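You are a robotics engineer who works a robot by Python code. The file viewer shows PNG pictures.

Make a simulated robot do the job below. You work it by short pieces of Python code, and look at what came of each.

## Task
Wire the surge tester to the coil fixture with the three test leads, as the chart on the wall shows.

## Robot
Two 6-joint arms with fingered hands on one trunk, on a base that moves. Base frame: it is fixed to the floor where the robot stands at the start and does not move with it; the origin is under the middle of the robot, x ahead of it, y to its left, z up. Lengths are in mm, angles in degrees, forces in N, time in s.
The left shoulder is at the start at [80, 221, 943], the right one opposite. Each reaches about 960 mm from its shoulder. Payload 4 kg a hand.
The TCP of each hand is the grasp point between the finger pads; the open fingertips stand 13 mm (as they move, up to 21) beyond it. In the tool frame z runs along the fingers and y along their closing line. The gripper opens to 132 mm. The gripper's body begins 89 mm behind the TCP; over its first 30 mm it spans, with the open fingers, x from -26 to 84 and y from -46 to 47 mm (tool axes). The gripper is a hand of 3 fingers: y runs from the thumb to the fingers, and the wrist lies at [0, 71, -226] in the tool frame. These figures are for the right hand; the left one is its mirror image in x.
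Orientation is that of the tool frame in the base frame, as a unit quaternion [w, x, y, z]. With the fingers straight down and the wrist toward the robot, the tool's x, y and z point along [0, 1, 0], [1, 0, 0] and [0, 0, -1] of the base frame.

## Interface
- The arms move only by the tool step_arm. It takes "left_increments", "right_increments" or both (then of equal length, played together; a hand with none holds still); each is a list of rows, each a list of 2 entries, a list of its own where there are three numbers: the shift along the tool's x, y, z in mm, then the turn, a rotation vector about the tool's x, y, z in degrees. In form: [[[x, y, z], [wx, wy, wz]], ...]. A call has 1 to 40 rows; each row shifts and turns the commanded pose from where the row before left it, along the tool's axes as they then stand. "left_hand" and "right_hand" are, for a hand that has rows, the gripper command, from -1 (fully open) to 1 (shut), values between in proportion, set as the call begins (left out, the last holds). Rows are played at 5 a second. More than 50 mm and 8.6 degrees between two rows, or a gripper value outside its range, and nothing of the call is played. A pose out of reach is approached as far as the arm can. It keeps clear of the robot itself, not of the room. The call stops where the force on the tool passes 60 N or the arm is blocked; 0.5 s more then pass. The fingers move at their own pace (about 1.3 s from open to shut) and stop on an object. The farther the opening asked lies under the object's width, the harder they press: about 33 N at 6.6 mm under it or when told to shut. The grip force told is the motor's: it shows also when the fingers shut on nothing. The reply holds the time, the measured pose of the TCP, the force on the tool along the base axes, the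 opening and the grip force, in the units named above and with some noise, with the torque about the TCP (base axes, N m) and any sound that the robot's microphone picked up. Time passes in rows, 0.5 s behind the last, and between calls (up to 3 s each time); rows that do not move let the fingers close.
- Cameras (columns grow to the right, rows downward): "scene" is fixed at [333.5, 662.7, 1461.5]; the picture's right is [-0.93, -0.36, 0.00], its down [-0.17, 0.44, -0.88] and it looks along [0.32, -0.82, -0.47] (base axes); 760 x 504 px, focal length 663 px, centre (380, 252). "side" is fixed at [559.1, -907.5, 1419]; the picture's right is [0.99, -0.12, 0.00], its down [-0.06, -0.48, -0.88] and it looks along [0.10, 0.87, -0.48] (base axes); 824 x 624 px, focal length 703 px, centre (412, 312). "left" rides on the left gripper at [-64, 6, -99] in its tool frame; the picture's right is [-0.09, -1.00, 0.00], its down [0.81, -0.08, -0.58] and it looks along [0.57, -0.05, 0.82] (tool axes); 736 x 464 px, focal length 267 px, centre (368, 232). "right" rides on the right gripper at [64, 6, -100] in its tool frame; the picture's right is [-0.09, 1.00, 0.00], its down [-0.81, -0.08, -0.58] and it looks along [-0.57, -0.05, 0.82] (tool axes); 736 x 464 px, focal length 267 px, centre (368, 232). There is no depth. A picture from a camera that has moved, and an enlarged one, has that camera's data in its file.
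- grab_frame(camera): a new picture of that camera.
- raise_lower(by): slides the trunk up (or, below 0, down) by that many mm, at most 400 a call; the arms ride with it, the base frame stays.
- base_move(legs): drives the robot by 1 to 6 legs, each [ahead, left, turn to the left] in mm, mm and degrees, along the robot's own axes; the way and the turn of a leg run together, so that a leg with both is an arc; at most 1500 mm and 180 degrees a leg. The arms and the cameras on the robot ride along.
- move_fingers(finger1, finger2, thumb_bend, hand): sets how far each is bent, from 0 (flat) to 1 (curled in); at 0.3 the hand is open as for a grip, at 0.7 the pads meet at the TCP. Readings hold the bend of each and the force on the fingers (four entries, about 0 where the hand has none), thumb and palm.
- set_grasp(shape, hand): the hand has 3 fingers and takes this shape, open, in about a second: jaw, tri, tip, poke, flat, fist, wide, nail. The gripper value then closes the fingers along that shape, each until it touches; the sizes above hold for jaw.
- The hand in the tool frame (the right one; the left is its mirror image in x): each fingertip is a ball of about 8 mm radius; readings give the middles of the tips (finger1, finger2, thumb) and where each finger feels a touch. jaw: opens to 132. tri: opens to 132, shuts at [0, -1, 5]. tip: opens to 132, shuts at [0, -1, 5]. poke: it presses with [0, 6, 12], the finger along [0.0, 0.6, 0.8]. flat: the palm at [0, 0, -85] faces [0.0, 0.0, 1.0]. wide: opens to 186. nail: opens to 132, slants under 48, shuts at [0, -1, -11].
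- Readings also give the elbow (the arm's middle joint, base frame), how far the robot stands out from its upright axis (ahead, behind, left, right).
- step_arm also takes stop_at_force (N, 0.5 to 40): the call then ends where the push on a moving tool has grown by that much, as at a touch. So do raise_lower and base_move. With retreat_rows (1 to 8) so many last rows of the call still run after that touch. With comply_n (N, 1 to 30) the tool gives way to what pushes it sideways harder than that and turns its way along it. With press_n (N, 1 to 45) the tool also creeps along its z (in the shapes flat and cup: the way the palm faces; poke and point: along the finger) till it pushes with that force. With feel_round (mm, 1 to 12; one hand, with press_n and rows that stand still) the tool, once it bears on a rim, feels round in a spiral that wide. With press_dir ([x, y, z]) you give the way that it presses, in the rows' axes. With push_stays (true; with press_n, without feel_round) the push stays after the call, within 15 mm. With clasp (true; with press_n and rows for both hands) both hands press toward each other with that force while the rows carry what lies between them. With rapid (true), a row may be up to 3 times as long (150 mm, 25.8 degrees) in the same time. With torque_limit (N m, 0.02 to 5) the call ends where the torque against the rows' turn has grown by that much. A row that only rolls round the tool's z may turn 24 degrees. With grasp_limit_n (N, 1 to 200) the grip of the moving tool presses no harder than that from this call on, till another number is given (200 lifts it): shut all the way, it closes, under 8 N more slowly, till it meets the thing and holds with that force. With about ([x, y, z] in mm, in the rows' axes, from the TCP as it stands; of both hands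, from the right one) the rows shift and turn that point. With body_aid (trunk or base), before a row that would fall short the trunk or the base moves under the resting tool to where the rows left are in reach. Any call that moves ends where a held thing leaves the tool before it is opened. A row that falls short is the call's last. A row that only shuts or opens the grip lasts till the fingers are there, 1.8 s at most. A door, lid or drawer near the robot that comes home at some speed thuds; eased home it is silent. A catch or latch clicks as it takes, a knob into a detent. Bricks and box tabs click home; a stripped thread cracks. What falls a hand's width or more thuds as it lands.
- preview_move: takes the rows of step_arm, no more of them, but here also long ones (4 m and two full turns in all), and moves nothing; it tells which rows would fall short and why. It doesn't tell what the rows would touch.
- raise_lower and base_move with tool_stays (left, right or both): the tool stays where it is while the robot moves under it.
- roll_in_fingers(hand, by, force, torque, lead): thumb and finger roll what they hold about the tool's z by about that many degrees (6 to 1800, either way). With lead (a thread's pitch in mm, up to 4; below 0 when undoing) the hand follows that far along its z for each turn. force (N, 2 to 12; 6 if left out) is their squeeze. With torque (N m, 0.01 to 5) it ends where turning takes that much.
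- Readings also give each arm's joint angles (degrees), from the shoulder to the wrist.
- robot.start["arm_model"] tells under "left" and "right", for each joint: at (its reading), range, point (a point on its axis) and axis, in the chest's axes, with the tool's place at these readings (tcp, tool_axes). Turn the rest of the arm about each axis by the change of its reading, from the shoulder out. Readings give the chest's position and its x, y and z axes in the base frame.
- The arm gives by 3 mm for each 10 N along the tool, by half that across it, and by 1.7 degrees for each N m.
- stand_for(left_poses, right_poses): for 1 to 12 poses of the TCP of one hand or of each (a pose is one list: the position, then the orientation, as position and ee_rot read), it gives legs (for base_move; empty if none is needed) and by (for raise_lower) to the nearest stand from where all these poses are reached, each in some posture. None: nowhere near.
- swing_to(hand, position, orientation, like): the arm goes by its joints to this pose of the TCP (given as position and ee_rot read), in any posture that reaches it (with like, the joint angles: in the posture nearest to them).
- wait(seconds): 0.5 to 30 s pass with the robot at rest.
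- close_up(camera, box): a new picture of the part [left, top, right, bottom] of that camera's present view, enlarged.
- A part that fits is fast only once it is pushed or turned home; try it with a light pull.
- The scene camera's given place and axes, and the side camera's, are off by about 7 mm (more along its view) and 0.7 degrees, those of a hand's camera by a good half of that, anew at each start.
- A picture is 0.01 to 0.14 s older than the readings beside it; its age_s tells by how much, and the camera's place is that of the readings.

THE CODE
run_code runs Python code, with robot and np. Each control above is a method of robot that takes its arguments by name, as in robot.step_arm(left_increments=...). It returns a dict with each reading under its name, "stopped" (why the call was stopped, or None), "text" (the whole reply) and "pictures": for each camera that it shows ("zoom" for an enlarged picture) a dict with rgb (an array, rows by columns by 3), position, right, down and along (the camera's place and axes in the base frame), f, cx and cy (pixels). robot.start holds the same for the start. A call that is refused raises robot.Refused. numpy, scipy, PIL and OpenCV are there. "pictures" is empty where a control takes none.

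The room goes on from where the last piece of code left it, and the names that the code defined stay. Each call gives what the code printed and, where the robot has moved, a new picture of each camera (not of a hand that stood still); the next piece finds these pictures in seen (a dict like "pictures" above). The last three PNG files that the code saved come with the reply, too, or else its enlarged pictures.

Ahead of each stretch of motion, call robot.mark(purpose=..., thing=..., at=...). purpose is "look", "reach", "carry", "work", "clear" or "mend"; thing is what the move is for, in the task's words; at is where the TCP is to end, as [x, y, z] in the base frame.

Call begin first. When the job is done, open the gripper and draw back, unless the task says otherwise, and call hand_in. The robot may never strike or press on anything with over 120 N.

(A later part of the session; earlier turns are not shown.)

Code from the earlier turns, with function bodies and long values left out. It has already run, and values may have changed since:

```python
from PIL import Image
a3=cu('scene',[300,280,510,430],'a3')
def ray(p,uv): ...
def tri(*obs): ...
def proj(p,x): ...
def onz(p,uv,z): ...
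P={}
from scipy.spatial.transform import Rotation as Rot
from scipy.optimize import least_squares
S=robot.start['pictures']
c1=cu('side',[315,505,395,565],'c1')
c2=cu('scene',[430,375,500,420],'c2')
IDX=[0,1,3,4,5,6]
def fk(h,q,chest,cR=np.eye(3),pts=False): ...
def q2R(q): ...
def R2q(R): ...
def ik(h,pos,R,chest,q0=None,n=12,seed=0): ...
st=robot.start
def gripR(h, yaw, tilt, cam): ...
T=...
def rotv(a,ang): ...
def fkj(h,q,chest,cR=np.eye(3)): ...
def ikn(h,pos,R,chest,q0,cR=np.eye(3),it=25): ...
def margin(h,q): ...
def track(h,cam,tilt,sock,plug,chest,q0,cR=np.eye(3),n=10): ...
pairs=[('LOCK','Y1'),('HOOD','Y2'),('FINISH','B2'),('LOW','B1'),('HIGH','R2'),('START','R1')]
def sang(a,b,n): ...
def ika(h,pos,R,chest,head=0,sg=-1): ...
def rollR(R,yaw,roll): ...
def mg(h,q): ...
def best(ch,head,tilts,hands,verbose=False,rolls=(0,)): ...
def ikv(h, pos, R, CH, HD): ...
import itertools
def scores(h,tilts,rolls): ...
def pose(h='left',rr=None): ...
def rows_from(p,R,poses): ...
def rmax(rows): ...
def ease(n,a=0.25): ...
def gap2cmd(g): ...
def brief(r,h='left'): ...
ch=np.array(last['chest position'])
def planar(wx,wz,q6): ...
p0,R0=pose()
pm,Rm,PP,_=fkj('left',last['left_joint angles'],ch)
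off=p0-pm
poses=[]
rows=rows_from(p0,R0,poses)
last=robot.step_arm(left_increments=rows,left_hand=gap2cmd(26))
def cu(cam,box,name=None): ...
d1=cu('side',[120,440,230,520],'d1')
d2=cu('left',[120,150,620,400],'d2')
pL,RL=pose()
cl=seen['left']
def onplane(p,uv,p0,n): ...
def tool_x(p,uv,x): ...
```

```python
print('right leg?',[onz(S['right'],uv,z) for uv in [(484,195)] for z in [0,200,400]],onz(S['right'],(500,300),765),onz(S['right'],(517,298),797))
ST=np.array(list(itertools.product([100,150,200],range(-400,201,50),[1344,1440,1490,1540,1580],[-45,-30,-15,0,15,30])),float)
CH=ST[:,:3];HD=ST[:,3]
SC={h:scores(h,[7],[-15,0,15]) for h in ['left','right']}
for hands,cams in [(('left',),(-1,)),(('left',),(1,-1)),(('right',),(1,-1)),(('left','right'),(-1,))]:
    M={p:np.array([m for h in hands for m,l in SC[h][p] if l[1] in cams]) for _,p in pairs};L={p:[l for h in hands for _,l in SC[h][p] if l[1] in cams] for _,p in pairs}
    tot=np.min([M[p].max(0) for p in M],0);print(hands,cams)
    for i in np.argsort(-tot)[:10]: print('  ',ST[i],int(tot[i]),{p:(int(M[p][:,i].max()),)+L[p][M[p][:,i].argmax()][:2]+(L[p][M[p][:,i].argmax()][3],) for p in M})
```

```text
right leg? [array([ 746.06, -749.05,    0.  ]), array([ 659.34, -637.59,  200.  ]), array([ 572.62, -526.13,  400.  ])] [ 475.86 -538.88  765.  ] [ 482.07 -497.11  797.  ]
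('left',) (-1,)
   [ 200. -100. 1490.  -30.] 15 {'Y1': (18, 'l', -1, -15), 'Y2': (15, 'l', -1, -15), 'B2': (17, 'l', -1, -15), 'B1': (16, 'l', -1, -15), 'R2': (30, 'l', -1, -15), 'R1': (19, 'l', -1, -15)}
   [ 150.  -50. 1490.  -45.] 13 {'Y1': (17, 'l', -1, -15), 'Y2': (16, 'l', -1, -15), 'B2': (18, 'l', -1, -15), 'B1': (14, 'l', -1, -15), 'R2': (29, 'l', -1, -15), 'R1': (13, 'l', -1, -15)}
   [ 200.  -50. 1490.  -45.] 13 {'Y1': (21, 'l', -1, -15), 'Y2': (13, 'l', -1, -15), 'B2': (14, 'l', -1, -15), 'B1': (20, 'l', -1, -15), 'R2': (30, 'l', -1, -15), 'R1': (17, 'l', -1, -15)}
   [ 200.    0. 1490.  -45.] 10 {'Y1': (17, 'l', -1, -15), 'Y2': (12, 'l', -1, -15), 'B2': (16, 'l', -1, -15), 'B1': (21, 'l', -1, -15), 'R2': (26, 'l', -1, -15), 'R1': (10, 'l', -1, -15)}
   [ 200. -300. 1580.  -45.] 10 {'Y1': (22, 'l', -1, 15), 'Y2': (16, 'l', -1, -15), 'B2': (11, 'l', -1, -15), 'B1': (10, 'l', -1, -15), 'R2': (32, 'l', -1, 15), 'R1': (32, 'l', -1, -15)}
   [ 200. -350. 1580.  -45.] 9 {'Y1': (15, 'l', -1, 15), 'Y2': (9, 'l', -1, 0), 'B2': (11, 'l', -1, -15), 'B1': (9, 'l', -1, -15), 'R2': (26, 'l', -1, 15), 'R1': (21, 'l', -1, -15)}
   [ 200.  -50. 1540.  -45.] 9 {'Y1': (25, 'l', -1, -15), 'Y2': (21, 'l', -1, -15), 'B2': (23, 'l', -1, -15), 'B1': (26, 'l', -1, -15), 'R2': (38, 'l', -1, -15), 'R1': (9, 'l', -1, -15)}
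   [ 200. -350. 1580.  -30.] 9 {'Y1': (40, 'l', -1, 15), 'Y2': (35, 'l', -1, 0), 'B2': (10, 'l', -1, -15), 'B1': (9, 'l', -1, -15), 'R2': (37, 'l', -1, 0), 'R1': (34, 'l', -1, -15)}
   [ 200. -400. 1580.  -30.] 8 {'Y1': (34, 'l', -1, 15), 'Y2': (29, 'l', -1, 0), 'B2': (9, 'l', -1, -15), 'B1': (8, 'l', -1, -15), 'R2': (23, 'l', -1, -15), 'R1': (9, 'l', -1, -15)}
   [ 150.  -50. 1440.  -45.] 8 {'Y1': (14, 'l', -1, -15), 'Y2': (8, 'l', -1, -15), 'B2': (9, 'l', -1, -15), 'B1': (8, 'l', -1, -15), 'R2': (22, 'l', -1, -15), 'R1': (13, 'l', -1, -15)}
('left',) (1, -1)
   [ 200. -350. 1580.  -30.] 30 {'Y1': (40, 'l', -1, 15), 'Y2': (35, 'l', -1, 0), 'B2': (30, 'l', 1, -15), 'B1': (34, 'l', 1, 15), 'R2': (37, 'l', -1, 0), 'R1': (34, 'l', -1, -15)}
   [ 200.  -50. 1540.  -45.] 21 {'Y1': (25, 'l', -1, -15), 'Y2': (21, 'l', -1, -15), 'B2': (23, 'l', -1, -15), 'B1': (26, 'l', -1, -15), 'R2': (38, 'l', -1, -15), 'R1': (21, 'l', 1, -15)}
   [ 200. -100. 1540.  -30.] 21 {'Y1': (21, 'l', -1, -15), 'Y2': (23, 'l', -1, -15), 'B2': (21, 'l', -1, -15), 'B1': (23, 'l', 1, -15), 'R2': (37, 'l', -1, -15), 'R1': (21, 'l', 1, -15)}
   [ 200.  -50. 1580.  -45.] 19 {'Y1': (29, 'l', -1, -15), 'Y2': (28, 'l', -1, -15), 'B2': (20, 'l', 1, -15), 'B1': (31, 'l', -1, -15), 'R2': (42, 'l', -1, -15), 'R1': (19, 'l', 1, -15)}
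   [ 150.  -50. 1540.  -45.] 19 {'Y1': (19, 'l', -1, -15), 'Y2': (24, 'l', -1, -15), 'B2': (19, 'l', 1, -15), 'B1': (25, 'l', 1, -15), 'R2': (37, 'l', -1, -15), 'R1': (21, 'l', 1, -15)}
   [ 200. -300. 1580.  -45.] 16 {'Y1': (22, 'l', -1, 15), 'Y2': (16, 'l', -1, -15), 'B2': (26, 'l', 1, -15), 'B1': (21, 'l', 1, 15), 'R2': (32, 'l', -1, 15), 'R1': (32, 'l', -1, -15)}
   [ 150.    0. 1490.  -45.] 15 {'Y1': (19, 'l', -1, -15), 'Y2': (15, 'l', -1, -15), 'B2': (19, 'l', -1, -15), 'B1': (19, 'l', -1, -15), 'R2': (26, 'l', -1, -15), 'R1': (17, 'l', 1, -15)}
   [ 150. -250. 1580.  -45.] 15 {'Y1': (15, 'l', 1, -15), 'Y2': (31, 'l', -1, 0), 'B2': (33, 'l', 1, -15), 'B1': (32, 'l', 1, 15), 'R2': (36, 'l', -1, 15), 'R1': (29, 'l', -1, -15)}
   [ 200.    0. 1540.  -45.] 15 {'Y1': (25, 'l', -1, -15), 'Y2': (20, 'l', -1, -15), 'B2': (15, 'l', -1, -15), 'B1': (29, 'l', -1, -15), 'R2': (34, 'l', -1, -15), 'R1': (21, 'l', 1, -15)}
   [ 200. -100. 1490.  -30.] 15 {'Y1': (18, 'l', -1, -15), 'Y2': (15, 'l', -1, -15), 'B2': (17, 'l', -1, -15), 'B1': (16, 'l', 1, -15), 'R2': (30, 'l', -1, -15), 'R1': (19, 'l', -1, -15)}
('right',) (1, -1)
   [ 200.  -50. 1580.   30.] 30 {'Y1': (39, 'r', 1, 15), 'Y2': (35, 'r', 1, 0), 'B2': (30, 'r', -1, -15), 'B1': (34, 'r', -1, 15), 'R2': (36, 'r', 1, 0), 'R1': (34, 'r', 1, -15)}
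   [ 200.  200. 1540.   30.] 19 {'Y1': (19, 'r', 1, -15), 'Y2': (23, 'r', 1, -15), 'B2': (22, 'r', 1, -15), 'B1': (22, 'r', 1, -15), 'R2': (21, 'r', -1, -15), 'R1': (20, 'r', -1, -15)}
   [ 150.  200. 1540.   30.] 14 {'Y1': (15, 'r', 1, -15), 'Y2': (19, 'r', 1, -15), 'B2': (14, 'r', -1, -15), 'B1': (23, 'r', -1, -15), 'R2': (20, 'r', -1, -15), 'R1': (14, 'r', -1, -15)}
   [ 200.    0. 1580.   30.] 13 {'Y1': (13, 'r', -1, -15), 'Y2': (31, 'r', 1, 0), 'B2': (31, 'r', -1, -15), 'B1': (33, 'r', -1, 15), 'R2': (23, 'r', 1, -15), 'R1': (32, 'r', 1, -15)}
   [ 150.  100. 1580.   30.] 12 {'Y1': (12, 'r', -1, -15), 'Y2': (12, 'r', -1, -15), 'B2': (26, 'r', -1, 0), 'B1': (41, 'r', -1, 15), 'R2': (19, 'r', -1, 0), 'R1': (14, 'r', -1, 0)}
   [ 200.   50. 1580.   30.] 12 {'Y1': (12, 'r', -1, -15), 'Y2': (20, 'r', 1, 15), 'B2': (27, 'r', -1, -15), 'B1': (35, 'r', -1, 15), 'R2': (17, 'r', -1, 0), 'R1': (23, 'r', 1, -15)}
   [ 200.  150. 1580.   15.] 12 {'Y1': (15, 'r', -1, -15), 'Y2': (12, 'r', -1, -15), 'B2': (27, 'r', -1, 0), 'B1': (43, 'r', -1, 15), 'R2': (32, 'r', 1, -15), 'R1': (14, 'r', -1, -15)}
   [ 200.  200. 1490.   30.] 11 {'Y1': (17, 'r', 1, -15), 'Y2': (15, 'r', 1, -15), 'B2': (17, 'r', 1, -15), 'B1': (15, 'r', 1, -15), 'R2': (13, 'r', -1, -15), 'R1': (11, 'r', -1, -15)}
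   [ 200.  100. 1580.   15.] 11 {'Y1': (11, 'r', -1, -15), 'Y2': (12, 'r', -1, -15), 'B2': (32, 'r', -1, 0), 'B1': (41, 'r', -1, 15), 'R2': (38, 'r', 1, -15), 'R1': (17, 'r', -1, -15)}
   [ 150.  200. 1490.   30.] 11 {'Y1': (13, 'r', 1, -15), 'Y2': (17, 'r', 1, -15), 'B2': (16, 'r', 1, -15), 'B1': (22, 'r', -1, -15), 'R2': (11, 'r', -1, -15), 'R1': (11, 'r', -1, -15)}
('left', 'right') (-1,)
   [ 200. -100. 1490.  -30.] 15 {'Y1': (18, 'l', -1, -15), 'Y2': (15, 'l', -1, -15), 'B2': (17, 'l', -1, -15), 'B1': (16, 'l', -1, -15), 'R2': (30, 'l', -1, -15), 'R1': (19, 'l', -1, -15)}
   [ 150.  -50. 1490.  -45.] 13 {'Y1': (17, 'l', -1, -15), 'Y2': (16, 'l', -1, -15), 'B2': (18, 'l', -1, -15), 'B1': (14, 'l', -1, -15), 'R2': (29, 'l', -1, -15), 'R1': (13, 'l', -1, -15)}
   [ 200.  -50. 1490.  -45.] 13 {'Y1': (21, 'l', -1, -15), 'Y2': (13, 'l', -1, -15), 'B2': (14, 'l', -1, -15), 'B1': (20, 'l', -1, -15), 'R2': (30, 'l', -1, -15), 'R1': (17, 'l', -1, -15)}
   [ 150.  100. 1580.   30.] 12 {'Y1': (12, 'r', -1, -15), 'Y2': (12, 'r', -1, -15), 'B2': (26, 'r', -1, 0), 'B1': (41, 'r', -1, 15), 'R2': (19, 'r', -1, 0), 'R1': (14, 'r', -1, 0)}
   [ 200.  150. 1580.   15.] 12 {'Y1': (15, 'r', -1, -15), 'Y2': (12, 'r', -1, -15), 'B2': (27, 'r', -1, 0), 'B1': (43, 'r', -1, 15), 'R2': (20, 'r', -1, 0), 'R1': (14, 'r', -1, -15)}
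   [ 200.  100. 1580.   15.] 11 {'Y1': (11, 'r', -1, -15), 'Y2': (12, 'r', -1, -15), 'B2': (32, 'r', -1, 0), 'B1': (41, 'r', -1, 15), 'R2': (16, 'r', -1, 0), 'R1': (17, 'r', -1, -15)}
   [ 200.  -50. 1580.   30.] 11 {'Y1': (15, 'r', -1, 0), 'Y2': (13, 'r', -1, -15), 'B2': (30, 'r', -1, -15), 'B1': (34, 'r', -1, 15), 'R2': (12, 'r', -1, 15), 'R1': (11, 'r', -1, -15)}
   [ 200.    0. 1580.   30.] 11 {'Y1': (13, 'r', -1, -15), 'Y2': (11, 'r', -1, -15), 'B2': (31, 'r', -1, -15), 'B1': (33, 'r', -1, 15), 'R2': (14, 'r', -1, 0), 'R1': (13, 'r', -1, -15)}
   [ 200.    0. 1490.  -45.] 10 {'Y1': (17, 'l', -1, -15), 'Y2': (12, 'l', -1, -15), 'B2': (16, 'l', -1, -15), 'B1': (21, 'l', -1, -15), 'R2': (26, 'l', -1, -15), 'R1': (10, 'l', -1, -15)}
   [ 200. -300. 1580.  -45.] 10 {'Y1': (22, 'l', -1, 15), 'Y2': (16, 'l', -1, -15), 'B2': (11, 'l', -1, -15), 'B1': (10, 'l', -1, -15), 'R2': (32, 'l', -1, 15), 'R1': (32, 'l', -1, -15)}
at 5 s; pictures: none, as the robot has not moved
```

```python
ST=np.array(list(itertools.product([170,190,210,230],range(-200,21,20),range(1460,1581,20),[-45,-40,-35,-30,-25,-20])),float)
CH=ST[:,:3];HD=ST[:,3]
SC=scores('left',[7],[-15,-8,0,8])
M={p:np.array([m for m,l in SC[p] if l[1]==-1]) for _,p in pairs};L={p:[l for _,l in SC[p] if l[1]==-1] for _,p in pairs}
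tot=np.min([M[p].max(0) for p in M],0)
for bx in [170,190,210,230]:
  for i in [j for j in np.argsort(-tot) if ST[j,0]==bx][:3]: print(ST[i],int(tot[i]),{p:[int(v) for v in M[p][:,i]] for p in M})
c=np.array([205,-90,1510.])
for k in T:
    for ro in ([0] if k[1] in '12' else [0,-12]): print(k,ro,ika('left',T[k][0],rollR(gripR('left',T[k][1],7,-1),T[k][1],ro),c,-35)[IDX].round())
```

```text
[ 170.  -60. 1500.  -45.] 16 {'Y1': [16, 16, 15, 10], 'Y2': [16, 12, 8, 4], 'B2': [18, 15, 14, -99], 'B1': [16, 16, 16, 16], 'R2': [32, 29, 26, 22], 'R1': [20, 4, -99, -99]}
[ 170.  -80. 1500.  -40.] 14 {'Y1': [14, 14, 14, 11], 'Y2': [17, 13, 9, 5], 'B2': [19, 16, 11, -99], 'B1': [15, 15, 15, 15], 'R2': [32, 30, 26, 22], 'R1': [18, -2, -99, -99]}
[ 170.  -80. 1480.  -35.] 14 {'Y1': [18, 16, 12, 8], 'Y2': [14, 10, 6, 3], 'B2': [17, 14, 8, -99], 'B1': [14, 14, 14, 13], 'R2': [28, 25, 22, 18], 'R1': [15, -99, -99, -99]}
[ 190.  -60. 1520.  -45.] 18 {'Y1': [19, 19, 17, 12], 'Y2': [18, 14, 9, 6], 'B2': [20, 17, 13, -99], 'B1': [21, 21, 21, 17], 'R2': [35, 33, 28, 24], 'R1': [19, 1, -99, -99]}
[ 190.  -80. 1520.  -40.] 17 {'Y1': [17, 17, 17, 13], 'Y2': [19, 15, 10, 7], 'B2': [21, 18, 9, -99], 'B1': [20, 20, 20, 18], 'R2': [35, 33, 29, 24], 'R1': [17, -99, -99, -99]}
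[ 190.  -80. 1500.  -40.] 16 {'Y1': [16, 16, 15, 10], 'Y2': [16, 11, 7, 3], 'B2': [17, 13, 12, -99], 'B1': [17, 17, 17, 15], 'R2': [32, 30, 26, 22], 'R1': [21, 11, -99, -99]}
[ 210.  -80. 1520.  -40.] 18 {'Y1': [19, 19, 16, 12], 'Y2': [18, 13, 8, 5], 'B2': [19, 15, 13, -99], 'B1': [22, 22, 22, 17], 'R2': [36, 33, 29, 24], 'R1': [23, 9, -99, -99]}
[ 210.  -60. 1520.  -45.] 17 {'Y1': [21, 21, 16, 11], 'Y2': [17, 13, 8, 4], 'B2': [18, 14, 12, -99], 'B1': [24, 24, 22, 17], 'R2': [36, 33, 29, 24], 'R1': [22, 12, -99, -99]}
[ 210.  -60. 1540.  -45.] 17 {'Y1': [22, 22, 19, 13], 'Y2': [21, 16, 11, 7], 'B2': [22, 19, 10, -99], 'B1': [26, 26, 24, 19], 'R2': [39, 36, 31, 26], 'R1': [17, -4, -99, -99]}
[ 230.  -80. 1540.  -40.] 20 {'Y1': [23, 23, 18, 13], 'Y2': [20, 15, 10, 6], 'B2': [21, 17, 15, -99], 'B1': [27, 27, 24, 19], 'R2': [39, 36, 31, 26], 'R1': [21, 5, -99, -99]}
[ 230.  -60. 1540.  -45.] 20 {'Y1': [26, 24, 18, 12], 'Y2': [20, 15, 9, 5], 'B2': [20, 16, 14, -99], 'B1': [29, 29, 24, 18], 'R2': [40, 36, 31, 26], 'R1': [23, 9, -99, -99]}
[ 230. -100. 1540.  -35.] 19 {'Y1': [20, 20, 19, 14], 'Y2': [21, 16, 11, 7], 'B2': [22, 18, 12, -99], 'B1': [25, 25, 25, 20], 'R2': [39, 36, 32, 27], 'R1': [19, 0, -99, -99]}
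Y1 0 [  20.  -19.   96.  -11.  -38. -152.]
R2 0 [-41.  -4.  83. -40. -64. -93.]
B2 0 [ -6. -23.  98.  39. -88.  81.]
B1 0 [  4. -22.  98.  36. -95.  73.]
HIGH 0 [ 31.  -9.  93. -41. -88. -72.]
HIGH -12 [ 40. -11.  96. -29. -82. -80.]
LOCK 0 [ 13.  -3.  87. -38. -99. -58.]
LOCK -12 [ 20.  -7.  92. -28. -92. -63.]
HOOD 0 [  -4.   13.   67.  -32. -106.  -42.]
HOOD -12 [  0.   7.  77. -24. -99. -44.]
Traceback (most recent call last):
  File "code16", line 11, in <module>
    for ro in ([0] if k[1] in '12' else [0,-12]): print(k,ro,ika('left',T[k][0],rollR(gripR('left',T[k][1],7,-1),T[k][1],ro),c,-35)[IDX].round())
                                                             ~~~~~~~~~~~~~~~~~~~~~~~~~~~~~~~~~~~~~~~~~~~~~~~~~~~~~~~~~~~~~~~~~~~~~~^^^^^
TypeError: 'NoneType' object is not subscriptable
at 5 s; pictures: none, as the robot has not moved
```

```python
zs=list(range(1440,1581,20))
B=np.array(list(itertools.product([180,210,240],range(-360,-39,20),[-45,-40,-35,-30,-25,-20,-15])),float)
ST=np.array([[b[0],b[1],z,b[2]] for b in B for z in zs]);CH=ST[:,:3];HD=ST[:,3]
def mm(k,ro,cam=-1,dz=0):
    Q,m=ikv('left',np.array(T[k][0])+[0,0,dz],rollR(gripR('left',T[k][1],7,cam),T[k][1],ro),CH,HD)
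    return np.minimum(m,Q[:,2]-33).reshape(len(B),len(zs)),Q.reshape(len(B),len(zs),6)
MP={k:mm(k,0) for k in T if k[1] in '12'};MS={k:np.max([mm(k,ro)[0] for ro in [-12,0]],0) for k in T if k[1] not in '12'}
lead={'y':np.min([MP['Y1'][0],MP['Y2'][0],MS['LOCK'],MS['HOOD']],0),'b':np.min([MP['B1'][0],MP['B2'][0],MS['LOW'],MS['FINISH']],0),'r':np.min([MP['R1'][0],MP['R2'][0],MS['HIGH'],MS['START']],0)}
one=np.min(list(lead.values()),0);free=np.min([v.max(1) for v in lead.values()],0)
for bx in [180,210,240]:
  for i in [j for j in np.argsort(-one.max(1)) if B[j,0]==bx][:4]:
    z=one[i].argmax();print('one',B[i],zs[z],int(one[i,z]),{k:int(v[0][i,z]) for k,v in MP.items()},{k:int(v[i,z]) for k,v in MS.items()})
  for i in [j for j in np.argsort(-free) if B[j,0]==bx][:2]:
    print('free',B[i],int(free[i]),{k:(zs[v[i].argmax()],int(v[i].max())) for k,v in lead.items()})
```

```text
one [ 180. -200.  -45.] 1580 14 {'Y1': 26, 'R2': 46, 'B2': 17, 'B1': 14, 'R1': 48, 'Y2': 31} {'HIGH': 40, 'LOCK': 43, 'HOOD': 33, 'START': 15, 'LOW': 42, 'FINISH': 26}
one [ 180. -220.  -40.] 1580 13 {'Y1': 25, 'R2': 47, 'B2': 17, 'B1': 13, 'R1': 47, 'Y2': 30} {'HIGH': 38, 'LOCK': 42, 'HOOD': 34, 'START': 13, 'LOW': 41, 'FINISH': 24}
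one [ 180. -180.  -45.] 1560 12 {'Y1': 16, 'R2': 47, 'B2': 17, 'B1': 12, 'R1': 50, 'Y2': 20} {'HIGH': 43, 'LOCK': 40, 'HOOD': 29, 'START': 18, 'LOW': 45, 'FINISH': 25}
one [ 180. -220.  -45.] 1580 12 {'Y1': 32, 'R2': 44, 'B2': 15, 'B1': 12, 'R1': 47, 'Y2': 35} {'HIGH': 37, 'LOCK': 43, 'HOOD': 35, 'START': 19, 'LOW': 40, 'FINISH': 28}
free [ 180. -180.  -45.] 15 {'y': (1580, 19), 'b': (1580, 15), 'r': (1540, 22)}
free [ 180. -200.  -40.] 15 {'y': (1580, 18), 'b': (1580, 15), 'r': (1540, 23)}
one [ 210. -180.  -45.] 1580 17 {'Y1': 23, 'R2': 47, 'B2': 22, 'B1': 17, 'R1': 47, 'Y2': 29} {'HIGH': 42, 'LOCK': 44, 'HOOD': 31, 'START': 19, 'LOW': 44, 'FINISH': 27}
one [ 210. -200.  -40.] 1580 16 {'Y1': 22, 'R2': 48, 'B2': 21, 'B1': 16, 'R1': 47, 'Y2': 28} {'HIGH': 44, 'LOCK': 44, 'HOOD': 32, 'START': 17, 'LOW': 46, 'FINISH': 28}
one [ 210. -200.  -45.] 1580 15 {'Y1': 30, 'R2': 45, 'B2': 19, 'B1': 15, 'R1': 47, 'Y2': 36} {'HIGH': 38, 'LOCK': 46, 'HOOD': 32, 'START': 22, 'LOW': 45, 'FINISH': 27}
one [ 210. -220.  -35.] 1580 15 {'Y1': 22, 'R2': 48, 'B2': 20, 'B1': 15, 'R1': 47, 'Y2': 27} {'HIGH': 42, 'LOCK': 44, 'HOOD': 32, 'START': 15, 'LOW': 45, 'FINISH': 26}
free [ 210. -180.  -45.] 17 {'y': (1580, 23), 'b': (1580, 17), 'r': (1560, 23)}
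free [210. -60. -45.] 16 {'y': (1580, 26), 'b': (1540, 20), 'r': (1500, 16)}
one [ 240. -160.  -45.] 1580 19 {'Y1': 19, 'R2': 47, 'B2': 28, 'B1': 21, 'R1': 46, 'Y2': 25} {'HIGH': 43, 'LOCK': 43, 'HOOD': 29, 'START': 21, 'LOW': 45, 'FINISH': 25}
one [ 240. -180.  -40.] 1580 18 {'Y1': 18, 'R2': 47, 'B2': 27, 'B1': 20, 'R1': 46, 'Y2': 24} {'HIGH': 49, 'LOCK': 43, 'HOOD': 29, 'START': 20, 'LOW': 48, 'FINISH': 25}
one [ 240. -180.  -45.] 1580 18 {'Y1': 28, 'R2': 47, 'B2': 25, 'B1': 18, 'R1': 48, 'Y2': 37} {'HIGH': 39, 'LOCK': 45, 'HOOD': 30, 'START': 25, 'LOW': 45, 'FINISH': 25}
one [ 240. -200.  -35.] 1580 18 {'Y1': 18, 'R2': 47, 'B2': 25, 'B1': 19, 'R1': 46, 'Y2': 23} {'HIGH': 47, 'LOCK': 43, 'HOOD': 30, 'START': 18, 'LOW': 48, 'FINISH': 26}
free [ 240. -160.  -45.] 19 {'y': (1580, 19), 'b': (1580, 21), 'r': (1580, 21)}
free [ 240. -180.  -40.] 18 {'y': (1580, 18), 'b': (1580, 20), 'r': (1560, 22)}
at 5 s; pictures: none, as the robot has not moved
```

```python
robot.mark(purpose='reach',thing='yellow test lead',at=[256,218,1032])
last=robot.raise_lower(by=400);print(last['stopped'],last['left_position'],last['left_contact_force'])
if last['stopped'] is None:
    last=robot.raise_lower(by=216)
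brief(last)
```

```text
None [256.5, 217.7, 813.6] [-0.2, 0.7, -0.4]
t 13.6 stopped None
  position [257.2, 218.8, 1030.2]
  ee_rot [0.185, 0.682, 0.683, 0.186]
  contact_force [0.0, -0.3, 0.0]
  wrist_torque [0.04, -0.01, 0.0]
  finger_gap 26.9
  grip_force 0.1
  finger forces [0.1, 0.1, 0.0, 0.0, 0.0, 0.0]
  fingertips [[-12.1, 20.1, 4.7], [12.3, 20.0, 4.8], [-0.3, -21.8, 4.3]]
  joint angles [-1.2, -41.9, 0.0, 139.4, 0.2, -107.2, 1.2]
  chest [2.7, -0.3, 1559.0] [-0.2, -1.6, 0.0]
at 14 s; pictures: scene, right, left, side
```

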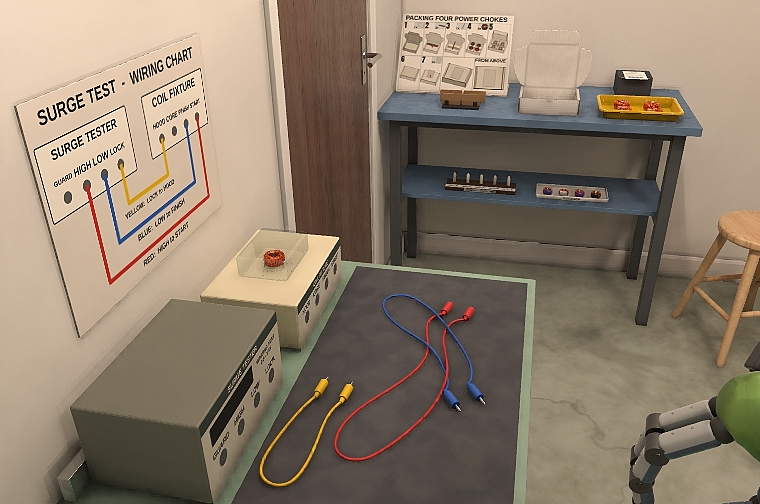

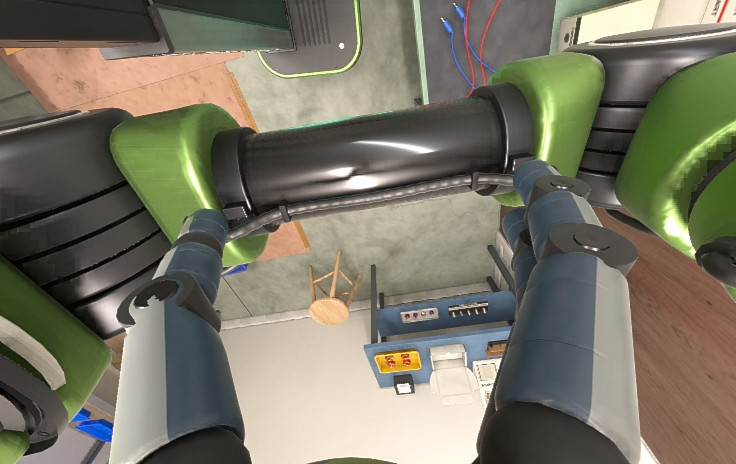

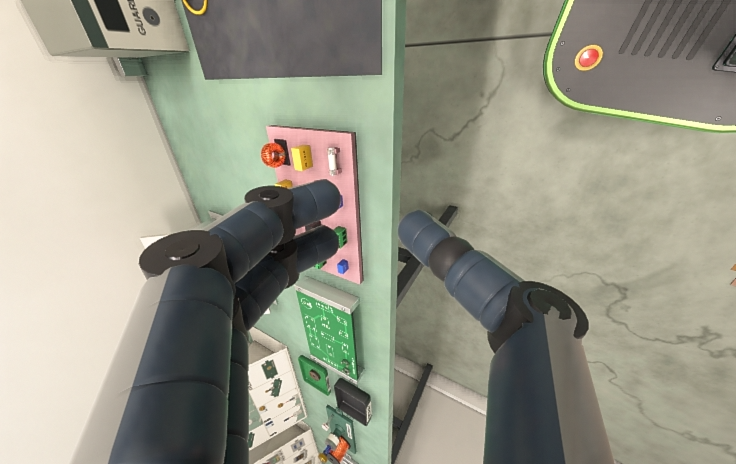

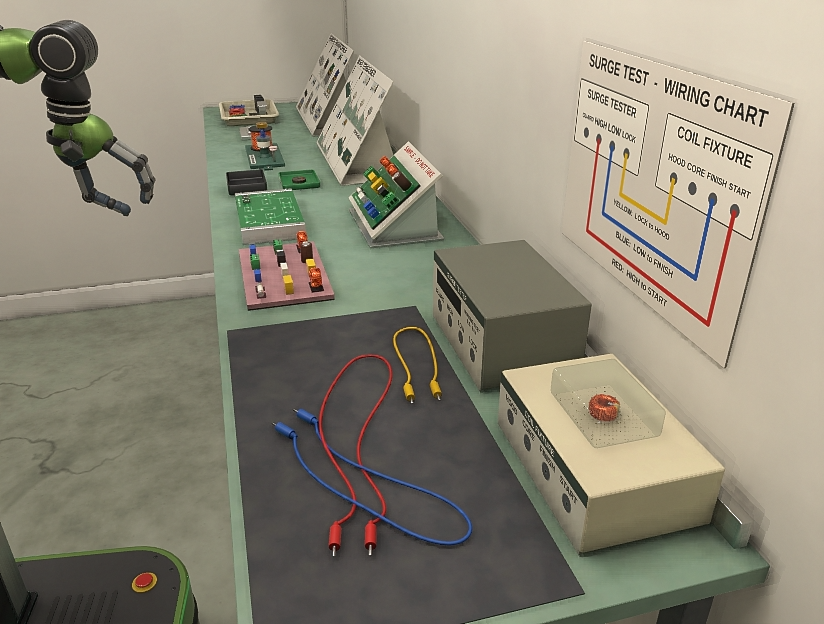

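```python
import cv2
def zoom_at(cam,x,halfw=None,name=None,ref=None):
    p=ref or S[cam];u,v=proj(p,x);H,W=p['rgb'].shape[:2];hw=halfw or W/12;hh=hw*H/W
    u=min(max(u,hw),W-hw);v=min(max(v,hh),H-hh)
    return cu(cam,[u-hw,v-hh,u+hw,v+hh],name)
REF={}
for k in ['GUARD','HIGH','LOW','LOCK','HOOD','CORE','FINISH','START']:
    for cam in ['scene','side']: REF[k,cam]=zoom_at(cam,P[k])
for k,x in [('Y',[680,-50,805]),('R',[562,-328,805]),('B',[495,-102,805])]:
    for cam in ['scene','side']: REF[k,cam]=zoom_at(cam,x)
for cam in ['scene','side']: REF['hand0',cam]=zoom_at(cam,last['left_position'])
REF['hand0','r']=last
robot.mark(purpose='reach',thing='yellow test lead',at=[556,-194,1030])
last=robot.base_move(legs=[[278,-96,-42]]);brief(last);print(last['chest axes'],last['stands out'])
```

```text
t 16.9 stopped None
  position [555.5, -197.1, 1031.0]
  ee_rot [0.239, 0.883, 0.39, 0.105]
  contact_force [0.0, -0.5, -0.3]
  wrist_torque [-0.01, 0.01, 0.02]
  finger_gap 26.9
  grip_force 0.1
  finger forces [0.0, 0.0, 0.1, 0.1, 0.0, 0.1]
  fingertips [[-12.1, 20.1, 4.7], [12.3, 20.0, 4.8], [-0.3, -21.8, 4.3]]
  joint angles [-1.2, -42.0, 0.0, 139.6, 0.2, -107.2, 1.2]
  chest [221.3, -187.2, 1559.0] [218.9, -185.0, -42.4]
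[[0.7387, -0.674, -0.0009], [0.674, 0.7387, -0.0003], [0.0009, -0.0004, 1.0]] [524.0, 290.0, 294.0, 296.0]
at 17 s; pictures: scene, right, left, side, 049_zoom.png, 050_zoom.png, 051_zoom.png
```

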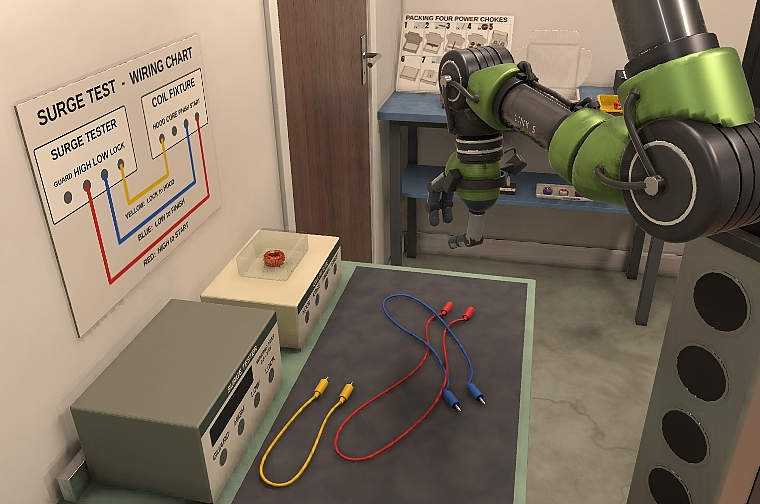

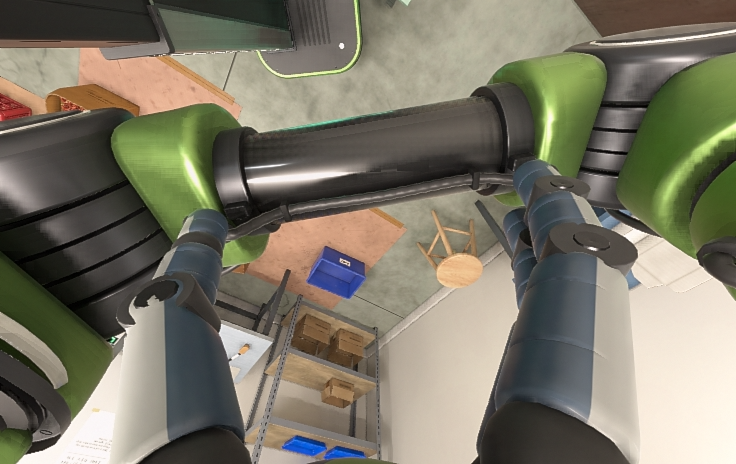

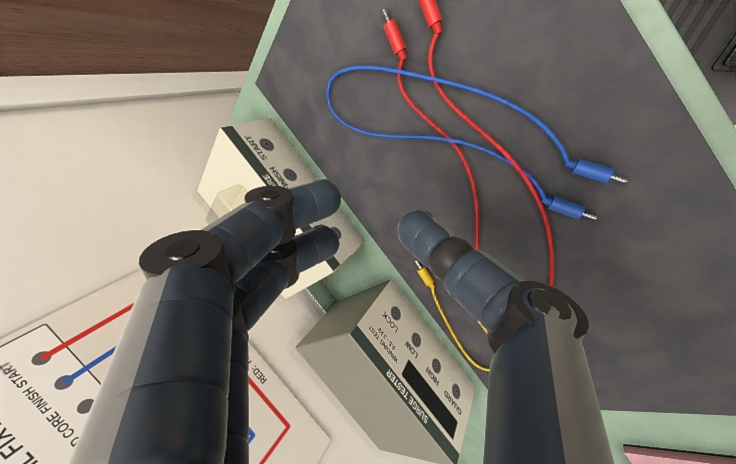

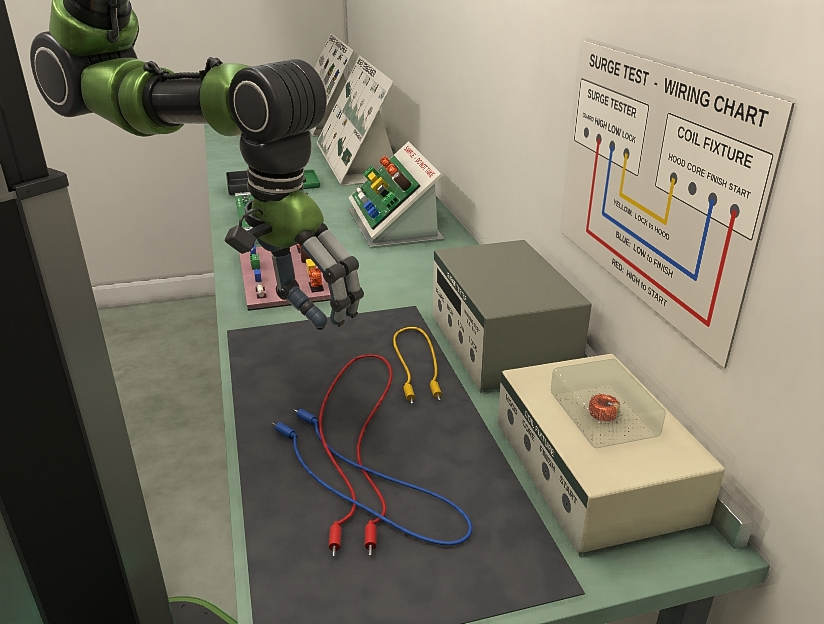

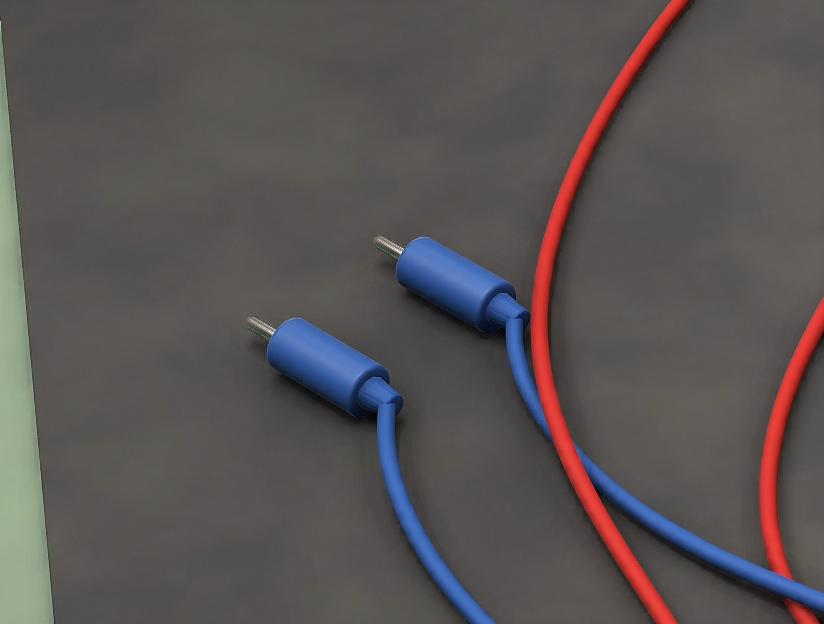

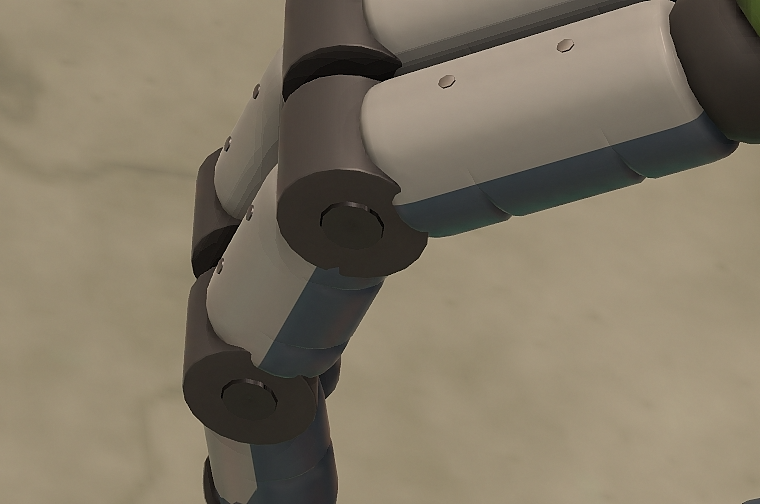

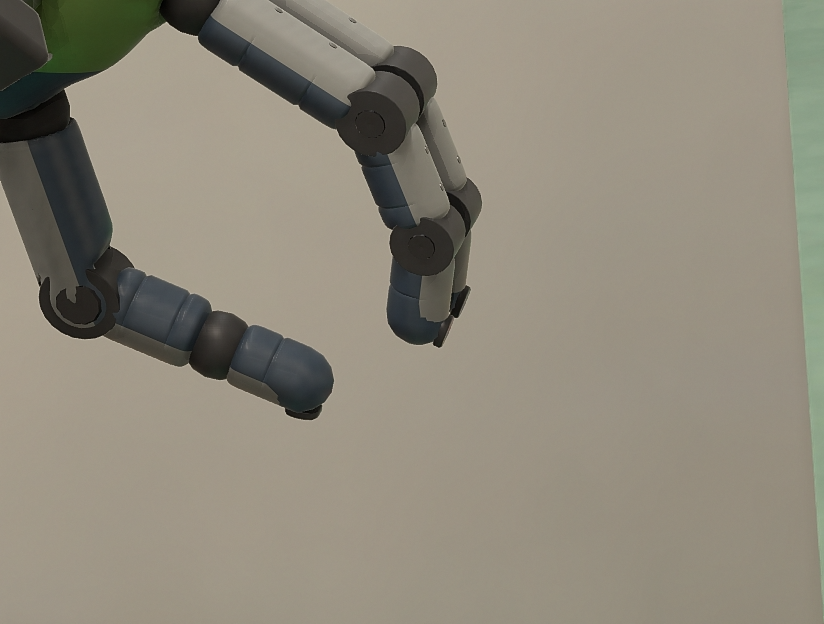

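```python
from scipy import ndimage as ndi
NRM=np.array([np.cos(np.radians(8.3)),np.sin(np.radians(8.3)),0]);LAT=np.array([-NRM[1],NRM[0],0]);UP=np.array([0,0,1.])
def find_socket(p,x,dbg=False):
    g=cv2.GaussianBlur(p['rgb'].astype(np.float32).mean(2),(0,0),1.0);c=proj(p,x)
    A=np.c_[proj(p,x+LAT)-c,proj(p,x+UP)-c]
    yy,xx=np.mgrid[:g.shape[0],:g.shape[1]];Ai=np.linalg.inv(A)
    # template: disc darker than the ring around it
    n=int(np.abs(A).sum(1).max()*14)+2;ty,tx=np.mgrid[-n:n+1,-n:n+1];rr=np.hypot(Ai[0,0]*tx+Ai[0,1]*ty,Ai[1,0]*tx+Ai[1,1]*ty)
    K=((rr>11.5)&(rr<13.5))/((rr>11.5)&(rr<13.5)).sum()-(rr<10)/(rr<10).sum()
    sc=cv2.filter2D(np.log(g+10),-1,K.astype(np.float32));mmpp=np.linalg.norm(x-p['position'])/p['f']
    sc[np.hypot(xx-c[0],yy-c[1])*mmpp>14]=-9;v,u=np.unravel_index(sc.argmax(),sc.shape)
    c=np.array([u,v],float)
    for _ in range(2):
        rr=np.hypot(Ai[0,0]*(xx-c[0])+Ai[0,1]*(yy-c[1]),Ai[1,0]*(xx-c[0])+Ai[1,1]*(yy-c[1]))
        bg=np.median(g[(rr>5)&(rr<8)]);w=np.clip(bg*0.8-g,0,None)*(rr<4.5)
        if w.sum()<=0: return None
        c=np.array([(w*xx).sum(),(w*yy).sum()])/w.sum()
    return c+0.5
def tile(items,name,sz=200,cols=4):
    ims=[]
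    for p,c,hw in items:
        M=np.array([[sz/2/hw,0,sz/2-(c[0]-.5)*sz/2/hw-.5],[0,sz/2/hw,sz/2-(c[1]-.5)*sz/2/hw-.5]])
        im=cv2.warpAffine(p['rgb'],M,(sz,sz),flags=cv2.INTER_CUBIC).copy();cv2.drawMarker(im,(sz//2,sz//2),(0,255,0),cv2.MARKER_CROSS,8,1);ims.append(im)
    while len(ims)%cols: ims.append(np.zeros((sz,sz,3),np.uint8))
    Image.fromarray(np.vstack([np.hstack(ims[i:i+cols]) for i in range(0,len(ims),cols)])).save(name+'.png')
SOCK=['GUARD','HIGH','LOW','LOCK','HOOD','CORE','FINISH','START']
OBS=[] # (camera, picture meta, arm pose or None, point name, uv)
def meta(p): return {k:(np.array(v,float) if k in('position','right','down','along') else v) for k,v in p.items() if k!='rgb'}
it=[]
for k in SOCK:
    for cam in ['scene','side']:
        c=find_socket(REF[k,cam],P[k]);OBS.append((cam,meta(REF[k,cam]),None,k,c));it.append((REF[k,cam],c,70))
for k in ['GUARD','HIGH','LOW','LOCK','FINISH','START']:
    p=zoom_at('left',P[k],ref=seen['left']);c=find_socket(p,P[k]);print(k,c,proj(p,P[k]));OBS.append(('left',meta(p),pose(),k,c));it.append((p,c,70))
tile(it,'t1',150,6)
h1=zoom_at('scene',last['left_position'],name='h1');h2=zoom_at('side',last['left_position'],name='h2')
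pL,RL=pose();H1=last
for t in last['left_fingertips']: print(proj(h1,pL+RL@t),proj(h2,pL+RL@t))
```

```text
GUARD [351.59 254.55] [368.06 231.98]
HIGH [351.   254.32] [367.97 232.07]
LOW [352.21 253.13] [368.2  232.18]
LOCK [352.09 252.66] [367.9  231.79]
FINISH [352.75 246.8 ] [367.89 232.07]
START [352.06 244.72] [368.06 232.08]
[380.79 190.14] [447.93 338.62]
[297.04 209.43] [531.78 288.3 ]
[414.22 332.7 ] [349.97 354.83]
at 17 s; pictures: t1.png, h1.png, h2.png
```

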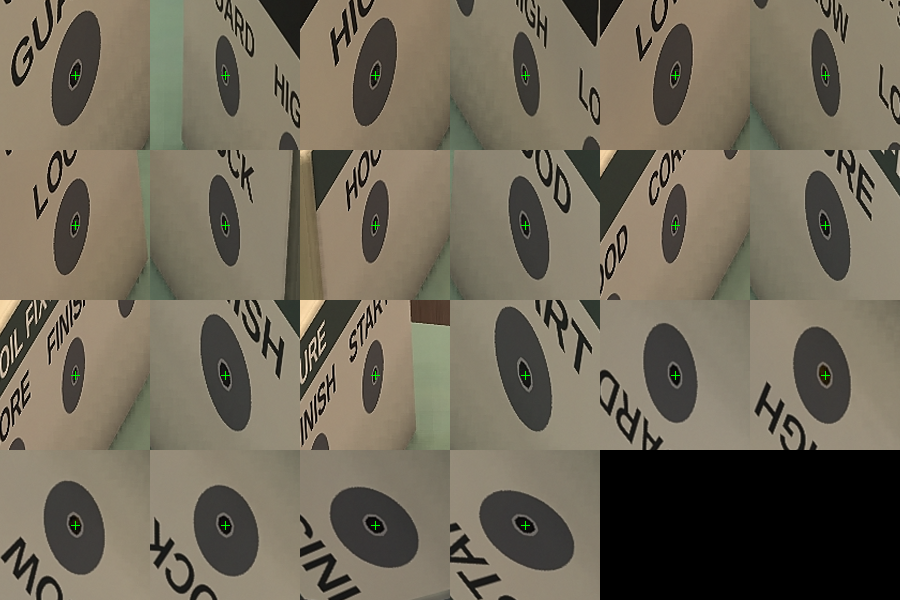

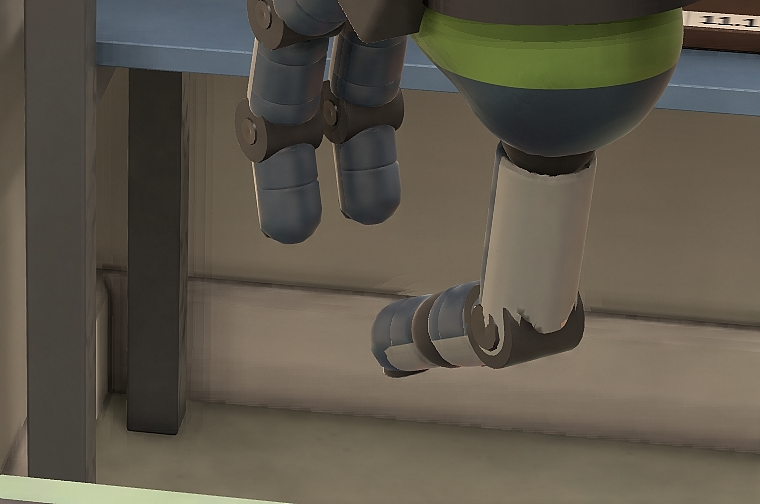

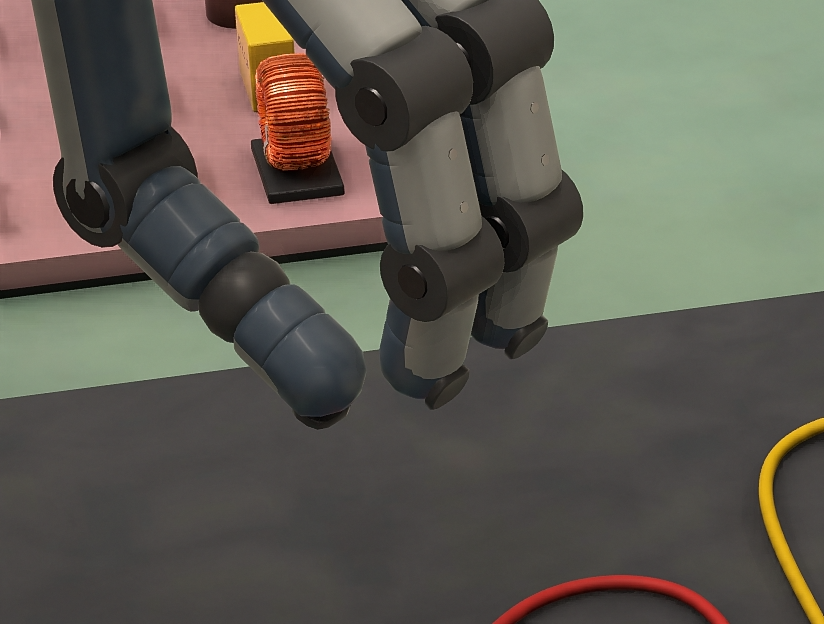

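```python
np.set_printoptions(precision=3,suppress=True,linewidth=170)
for i in range(5):
    rr=robot.grab_frame(camera='left');c=rr['pictures']['left']
    if i==0: print(rr.keys())
    if 'left_position' in rr:
        p_,R_=pose('left',rr);print(rr['time'],p_,rr['left_ee_rot'],R_.T@(c['position']-p_),R_.T@c['along'],rr['left_fingertips'])
    else: print(c['position'],c['along'])
f1=cu('left',[290,165,450,266],'f1');print(meta(f1))
f2=zoom_at('left',[495,-102,805],halfw=75,name='f2',ref=seen['left'])
f3=cu('left',[340,0,470,82],'f3')
```

```text
dict_keys(['stopped', 'text', 'taken', 'pictures'])
[ 478.5 -212.9 1119.9] [ 0.656  0.175 -0.734]
[ 478.5 -212.9 1119.9] [ 0.656  0.175 -0.734]
[ 478.5 -212.9 1119.9] [ 0.656  0.175 -0.734]
[ 478.5 -212.9 1119.9] [ 0.656  0.175 -0.734]
[ 478.5 -212.9 1119.9] [ 0.656  0.175 -0.734]
{'position': array([ 478.5, -212.9, 1119.9]), 'right': array([-0.698,  0.511, -0.502]), 'down': array([0.287, 0.842, 0.457]), 'along': array([ 0.656,  0.175, -0.734]), 'f': 1227.1, 'cx': 358.8, 'cy': 307.8, 'age_s': 0.04}
at 17 s; pictures: f1.png, f2.png, f3.png
```

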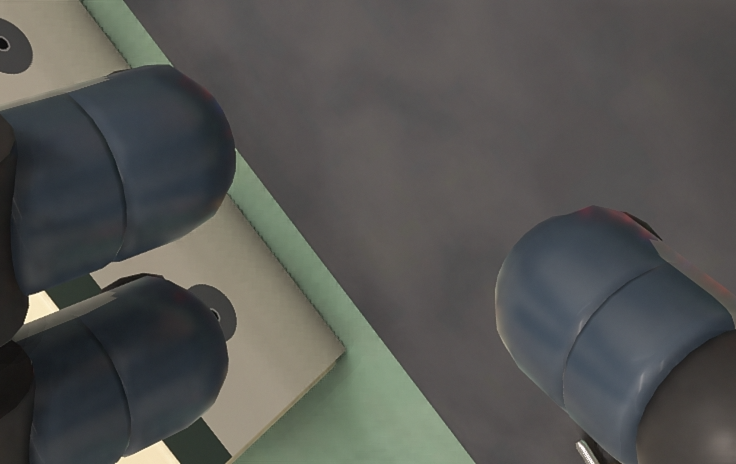

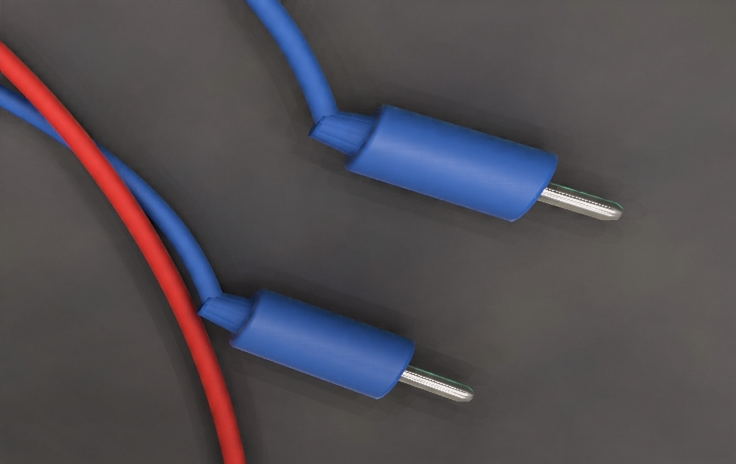

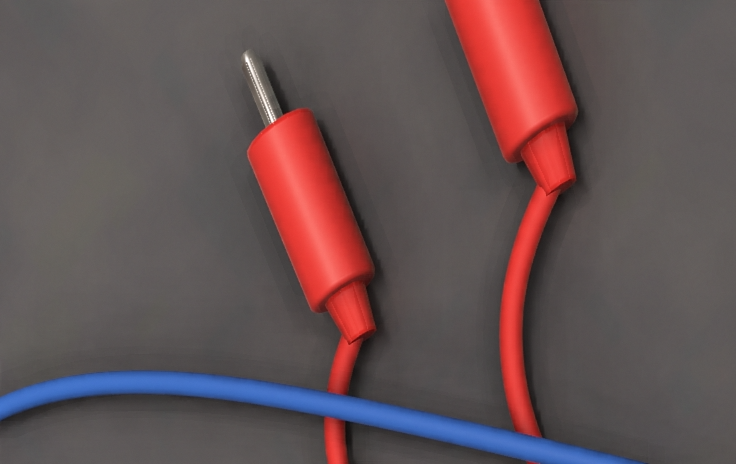

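```python
np.set_printoptions(precision=2,suppress=True,linewidth=170)
def camR(p):
    M=np.c_[p['right'],p['down'],p['along']];U,_,Vt=np.linalg.svd(M);return U@Vt
CT=[]
def add_ct(r):
    if 'left' in r.get('pictures',{}):
        c=r['pictures']['left'];p_,R_=pose('left',r);CT.append((R_.T@(c['position']-p_),R_.T@camR(c)))
CT.append((q2R(st['left_ee_rot']).T@(S['left']['position']-np.array(st['left_position'])),q2R(st['left_ee_rot']).T@camR(S['left'])))
CT.append((RL.T@(seen['left']['position']-pL),RL.T@camR(seen['left'])))
CT.append((np.array([-64.76,6.97,-97.6]),CT[-1][1]))
def ct(): return np.mean([c[0] for c in CT],0),Rot.from_matrix([c[1] for c in CT]).mean().as_matrix()
def tool_from_cam(c):
    t,Rc=ct();R=camR(c)@Rc.T;return np.array(c['position'])-R@t,R
print([c[0] for c in CT])
CAL={c:np.zeros(6) for c in ['scene','side','left']}
def fix(cam,p,cal=None):
    x=(cal or CAL)[cam];R=camR(p);R2=R@Rot.from_rotvec(np.radians(x[3:])).as_matrix()
    q=dict(p);q.update(position=np.array(p['position'])+R@x[:3],right=R2[:,0],down=R2[:,1],along=R2[:,2]);return q
HOBS=[] # camera, meta, hand camera meta of that moment, point in tool frame, uv, sigma mm
hc=meta(seen['left']);FT=np.array(last['left_fingertips'])
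for t,uv in zip(FT,[(150,151),(152,351),(587,297)]): HOBS.append(('left',meta(f1),hc,t,np.array(uv),0.4))
for t,uv in zip(FT,[(370,194),(290,213),(406,335)]): HOBS.append(('scene',meta(h1),hc,t,np.array(uv),1.0))
for t,uv in zip(FT[[0,2]],[(422,357),(319,369)]): HOBS.append(('side',meta(h2),hc,t,np.array(uv),1.0))
for k,ob in [('B1tip',[('scene',c2,(328,398)),('side',REF['B','side'],(378,241)),('left',f2,(469,395))]),('B2tip',[('scene',c2,(593,317)),('side',REF['B','side'],(251,321)),('left',f2,(618,212))]),('R1tip',[('scene',a3,(539,72)),('side',c1,(571,523)),('left',f3,(249,55))])]:
    P[k]=tri(*[(p,uv) for _,p,uv in ob])[0]
    for cam,p,uv in ob: OBS.append((cam,meta(p),None,k,np.array(uv,float)))
def BA(verbose=True):
    names=sorted({o[3] for o in OBS});cams=['scene','side','left']
    def un(x): return {c:x[6*i:6*i+6] for i,c in enumerate(cams)},{n:x[18+3*i:21+3*i] for i,n in enumerate(names)}
    TP=[tool_from_cam(h[2]) for h in HOBS]
    def res(x,parts=False):
        cal,X=un(x);a=[];b=[]
        for cam,p,_,n,uv in OBS:
            q=fix(cam,p,cal);a.append((proj(q,X[n])-uv)*((X[n]-q['position'])@q['along'])/p['f'])
        for (cam,p,_,t,uv,s),(tp,tR) in zip(HOBS,TP):
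            q=fix(cam,p,cal);w=tp+tR@t;b.append((proj(q,w)-uv)*((w-q['position'])@q['along'])/p['f'])
        if parts: return np.array(a),np.array(b)
        pr=[cal['scene']/[10,10,16,.9,.9,.9],cal['side']/[10,10,16,.9,.9,.9],cal['left']/[3,3,5,.45,.45,.45]]
        zs=np.array([X[n][2] for n in names if n in SOCK]);zt=np.array([X[n][2] for n in names if n.endswith('tip')])
        return np.r_[np.ravel(a)/0.35,np.ravel(np.array(b)/np.array([h[5] for h in HOBS])[:,None]),np.ravel(pr),(zs-zs.mean())/0.3,(zt-zt.mean())/0.5]
    x0=np.r_[np.ravel([CAL[c] for c in cams]),np.ravel([P[n] for n in names])]
    s=least_squares(res,x0,loss='soft_l1',f_scale=2);cal,X=un(s.x);CAL.update(cal);P.update(X)
    a,b=res(s.x,True);sd=np.sqrt(np.diag(np.linalg.inv(s.jac.T@s.jac)))
    if verbose:
        print(CAL);print('rms',np.sqrt((a**2).mean()),'max',np.abs(a).max(),OBS[np.abs(a).max(1).argmax()][::3]);print('hand',b.ravel())
        for i,n in enumerate(names): print(n,X[n],sd[18+3*i:21+3*i])
BA()
```

```text
[array([-63.63,   5.3 , -98.2 ]), array([ -63.64,    4.82, -100.04]), array([-64.76,   6.97, -97.6 ])]
{'scene': array([ 7.27, -2.95, -1.23, -0.06, -0.31,  0.68]), 'side': array([-1.21, -4.46, -0.26, -0.01,  0.4 ,  0.27]), 'left': array([-0.24, -3.89,  2.83, -0.09, -0.07, -0.08])}
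rms 0.05762835969198407 max 0.23221072655838337 ('side', 'B2tip')
hand [ 0.12 -0.29  0.14  0.99 -0.27 -0.3   0.7  -0.39 -0.28 -0.04  0.29  0.02 -0.35 -0.01  0.63  0.76]
B1tip [491.67 -67.84 806.95] [1.42 1.35 2.11]
B2tip [462.44 -95.64 807.02] [1.47 1.2  2.13]
CORE [ 793.38 -222.18  840.37] [2.4  1.43 2.12]
FINISH [ 801.42 -278.1   840.39] [2.48 1.54 2.13]
GUARD [741.81 157.69 840.33] [2.69 3.28 2.15]
HIGH [749.89 101.66 840.31] [2.56 2.85 2.14]
HOOD [ 785.36 -166.17  840.36] [2.34 1.42 2.13]
LOCK [765.83 -10.25 840.33] [2.38 2.05 2.13]
LOW [757.85  45.74 840.33] [2.46 2.43 2.14]
R1tip [ 581.99 -349.79  806.61] [1.48 1.38 2.1 ]
START [ 809.47 -334.04  840.37] [2.6  1.83 2.13]
at 17 s; pictures: none, as the robot has not moved
```

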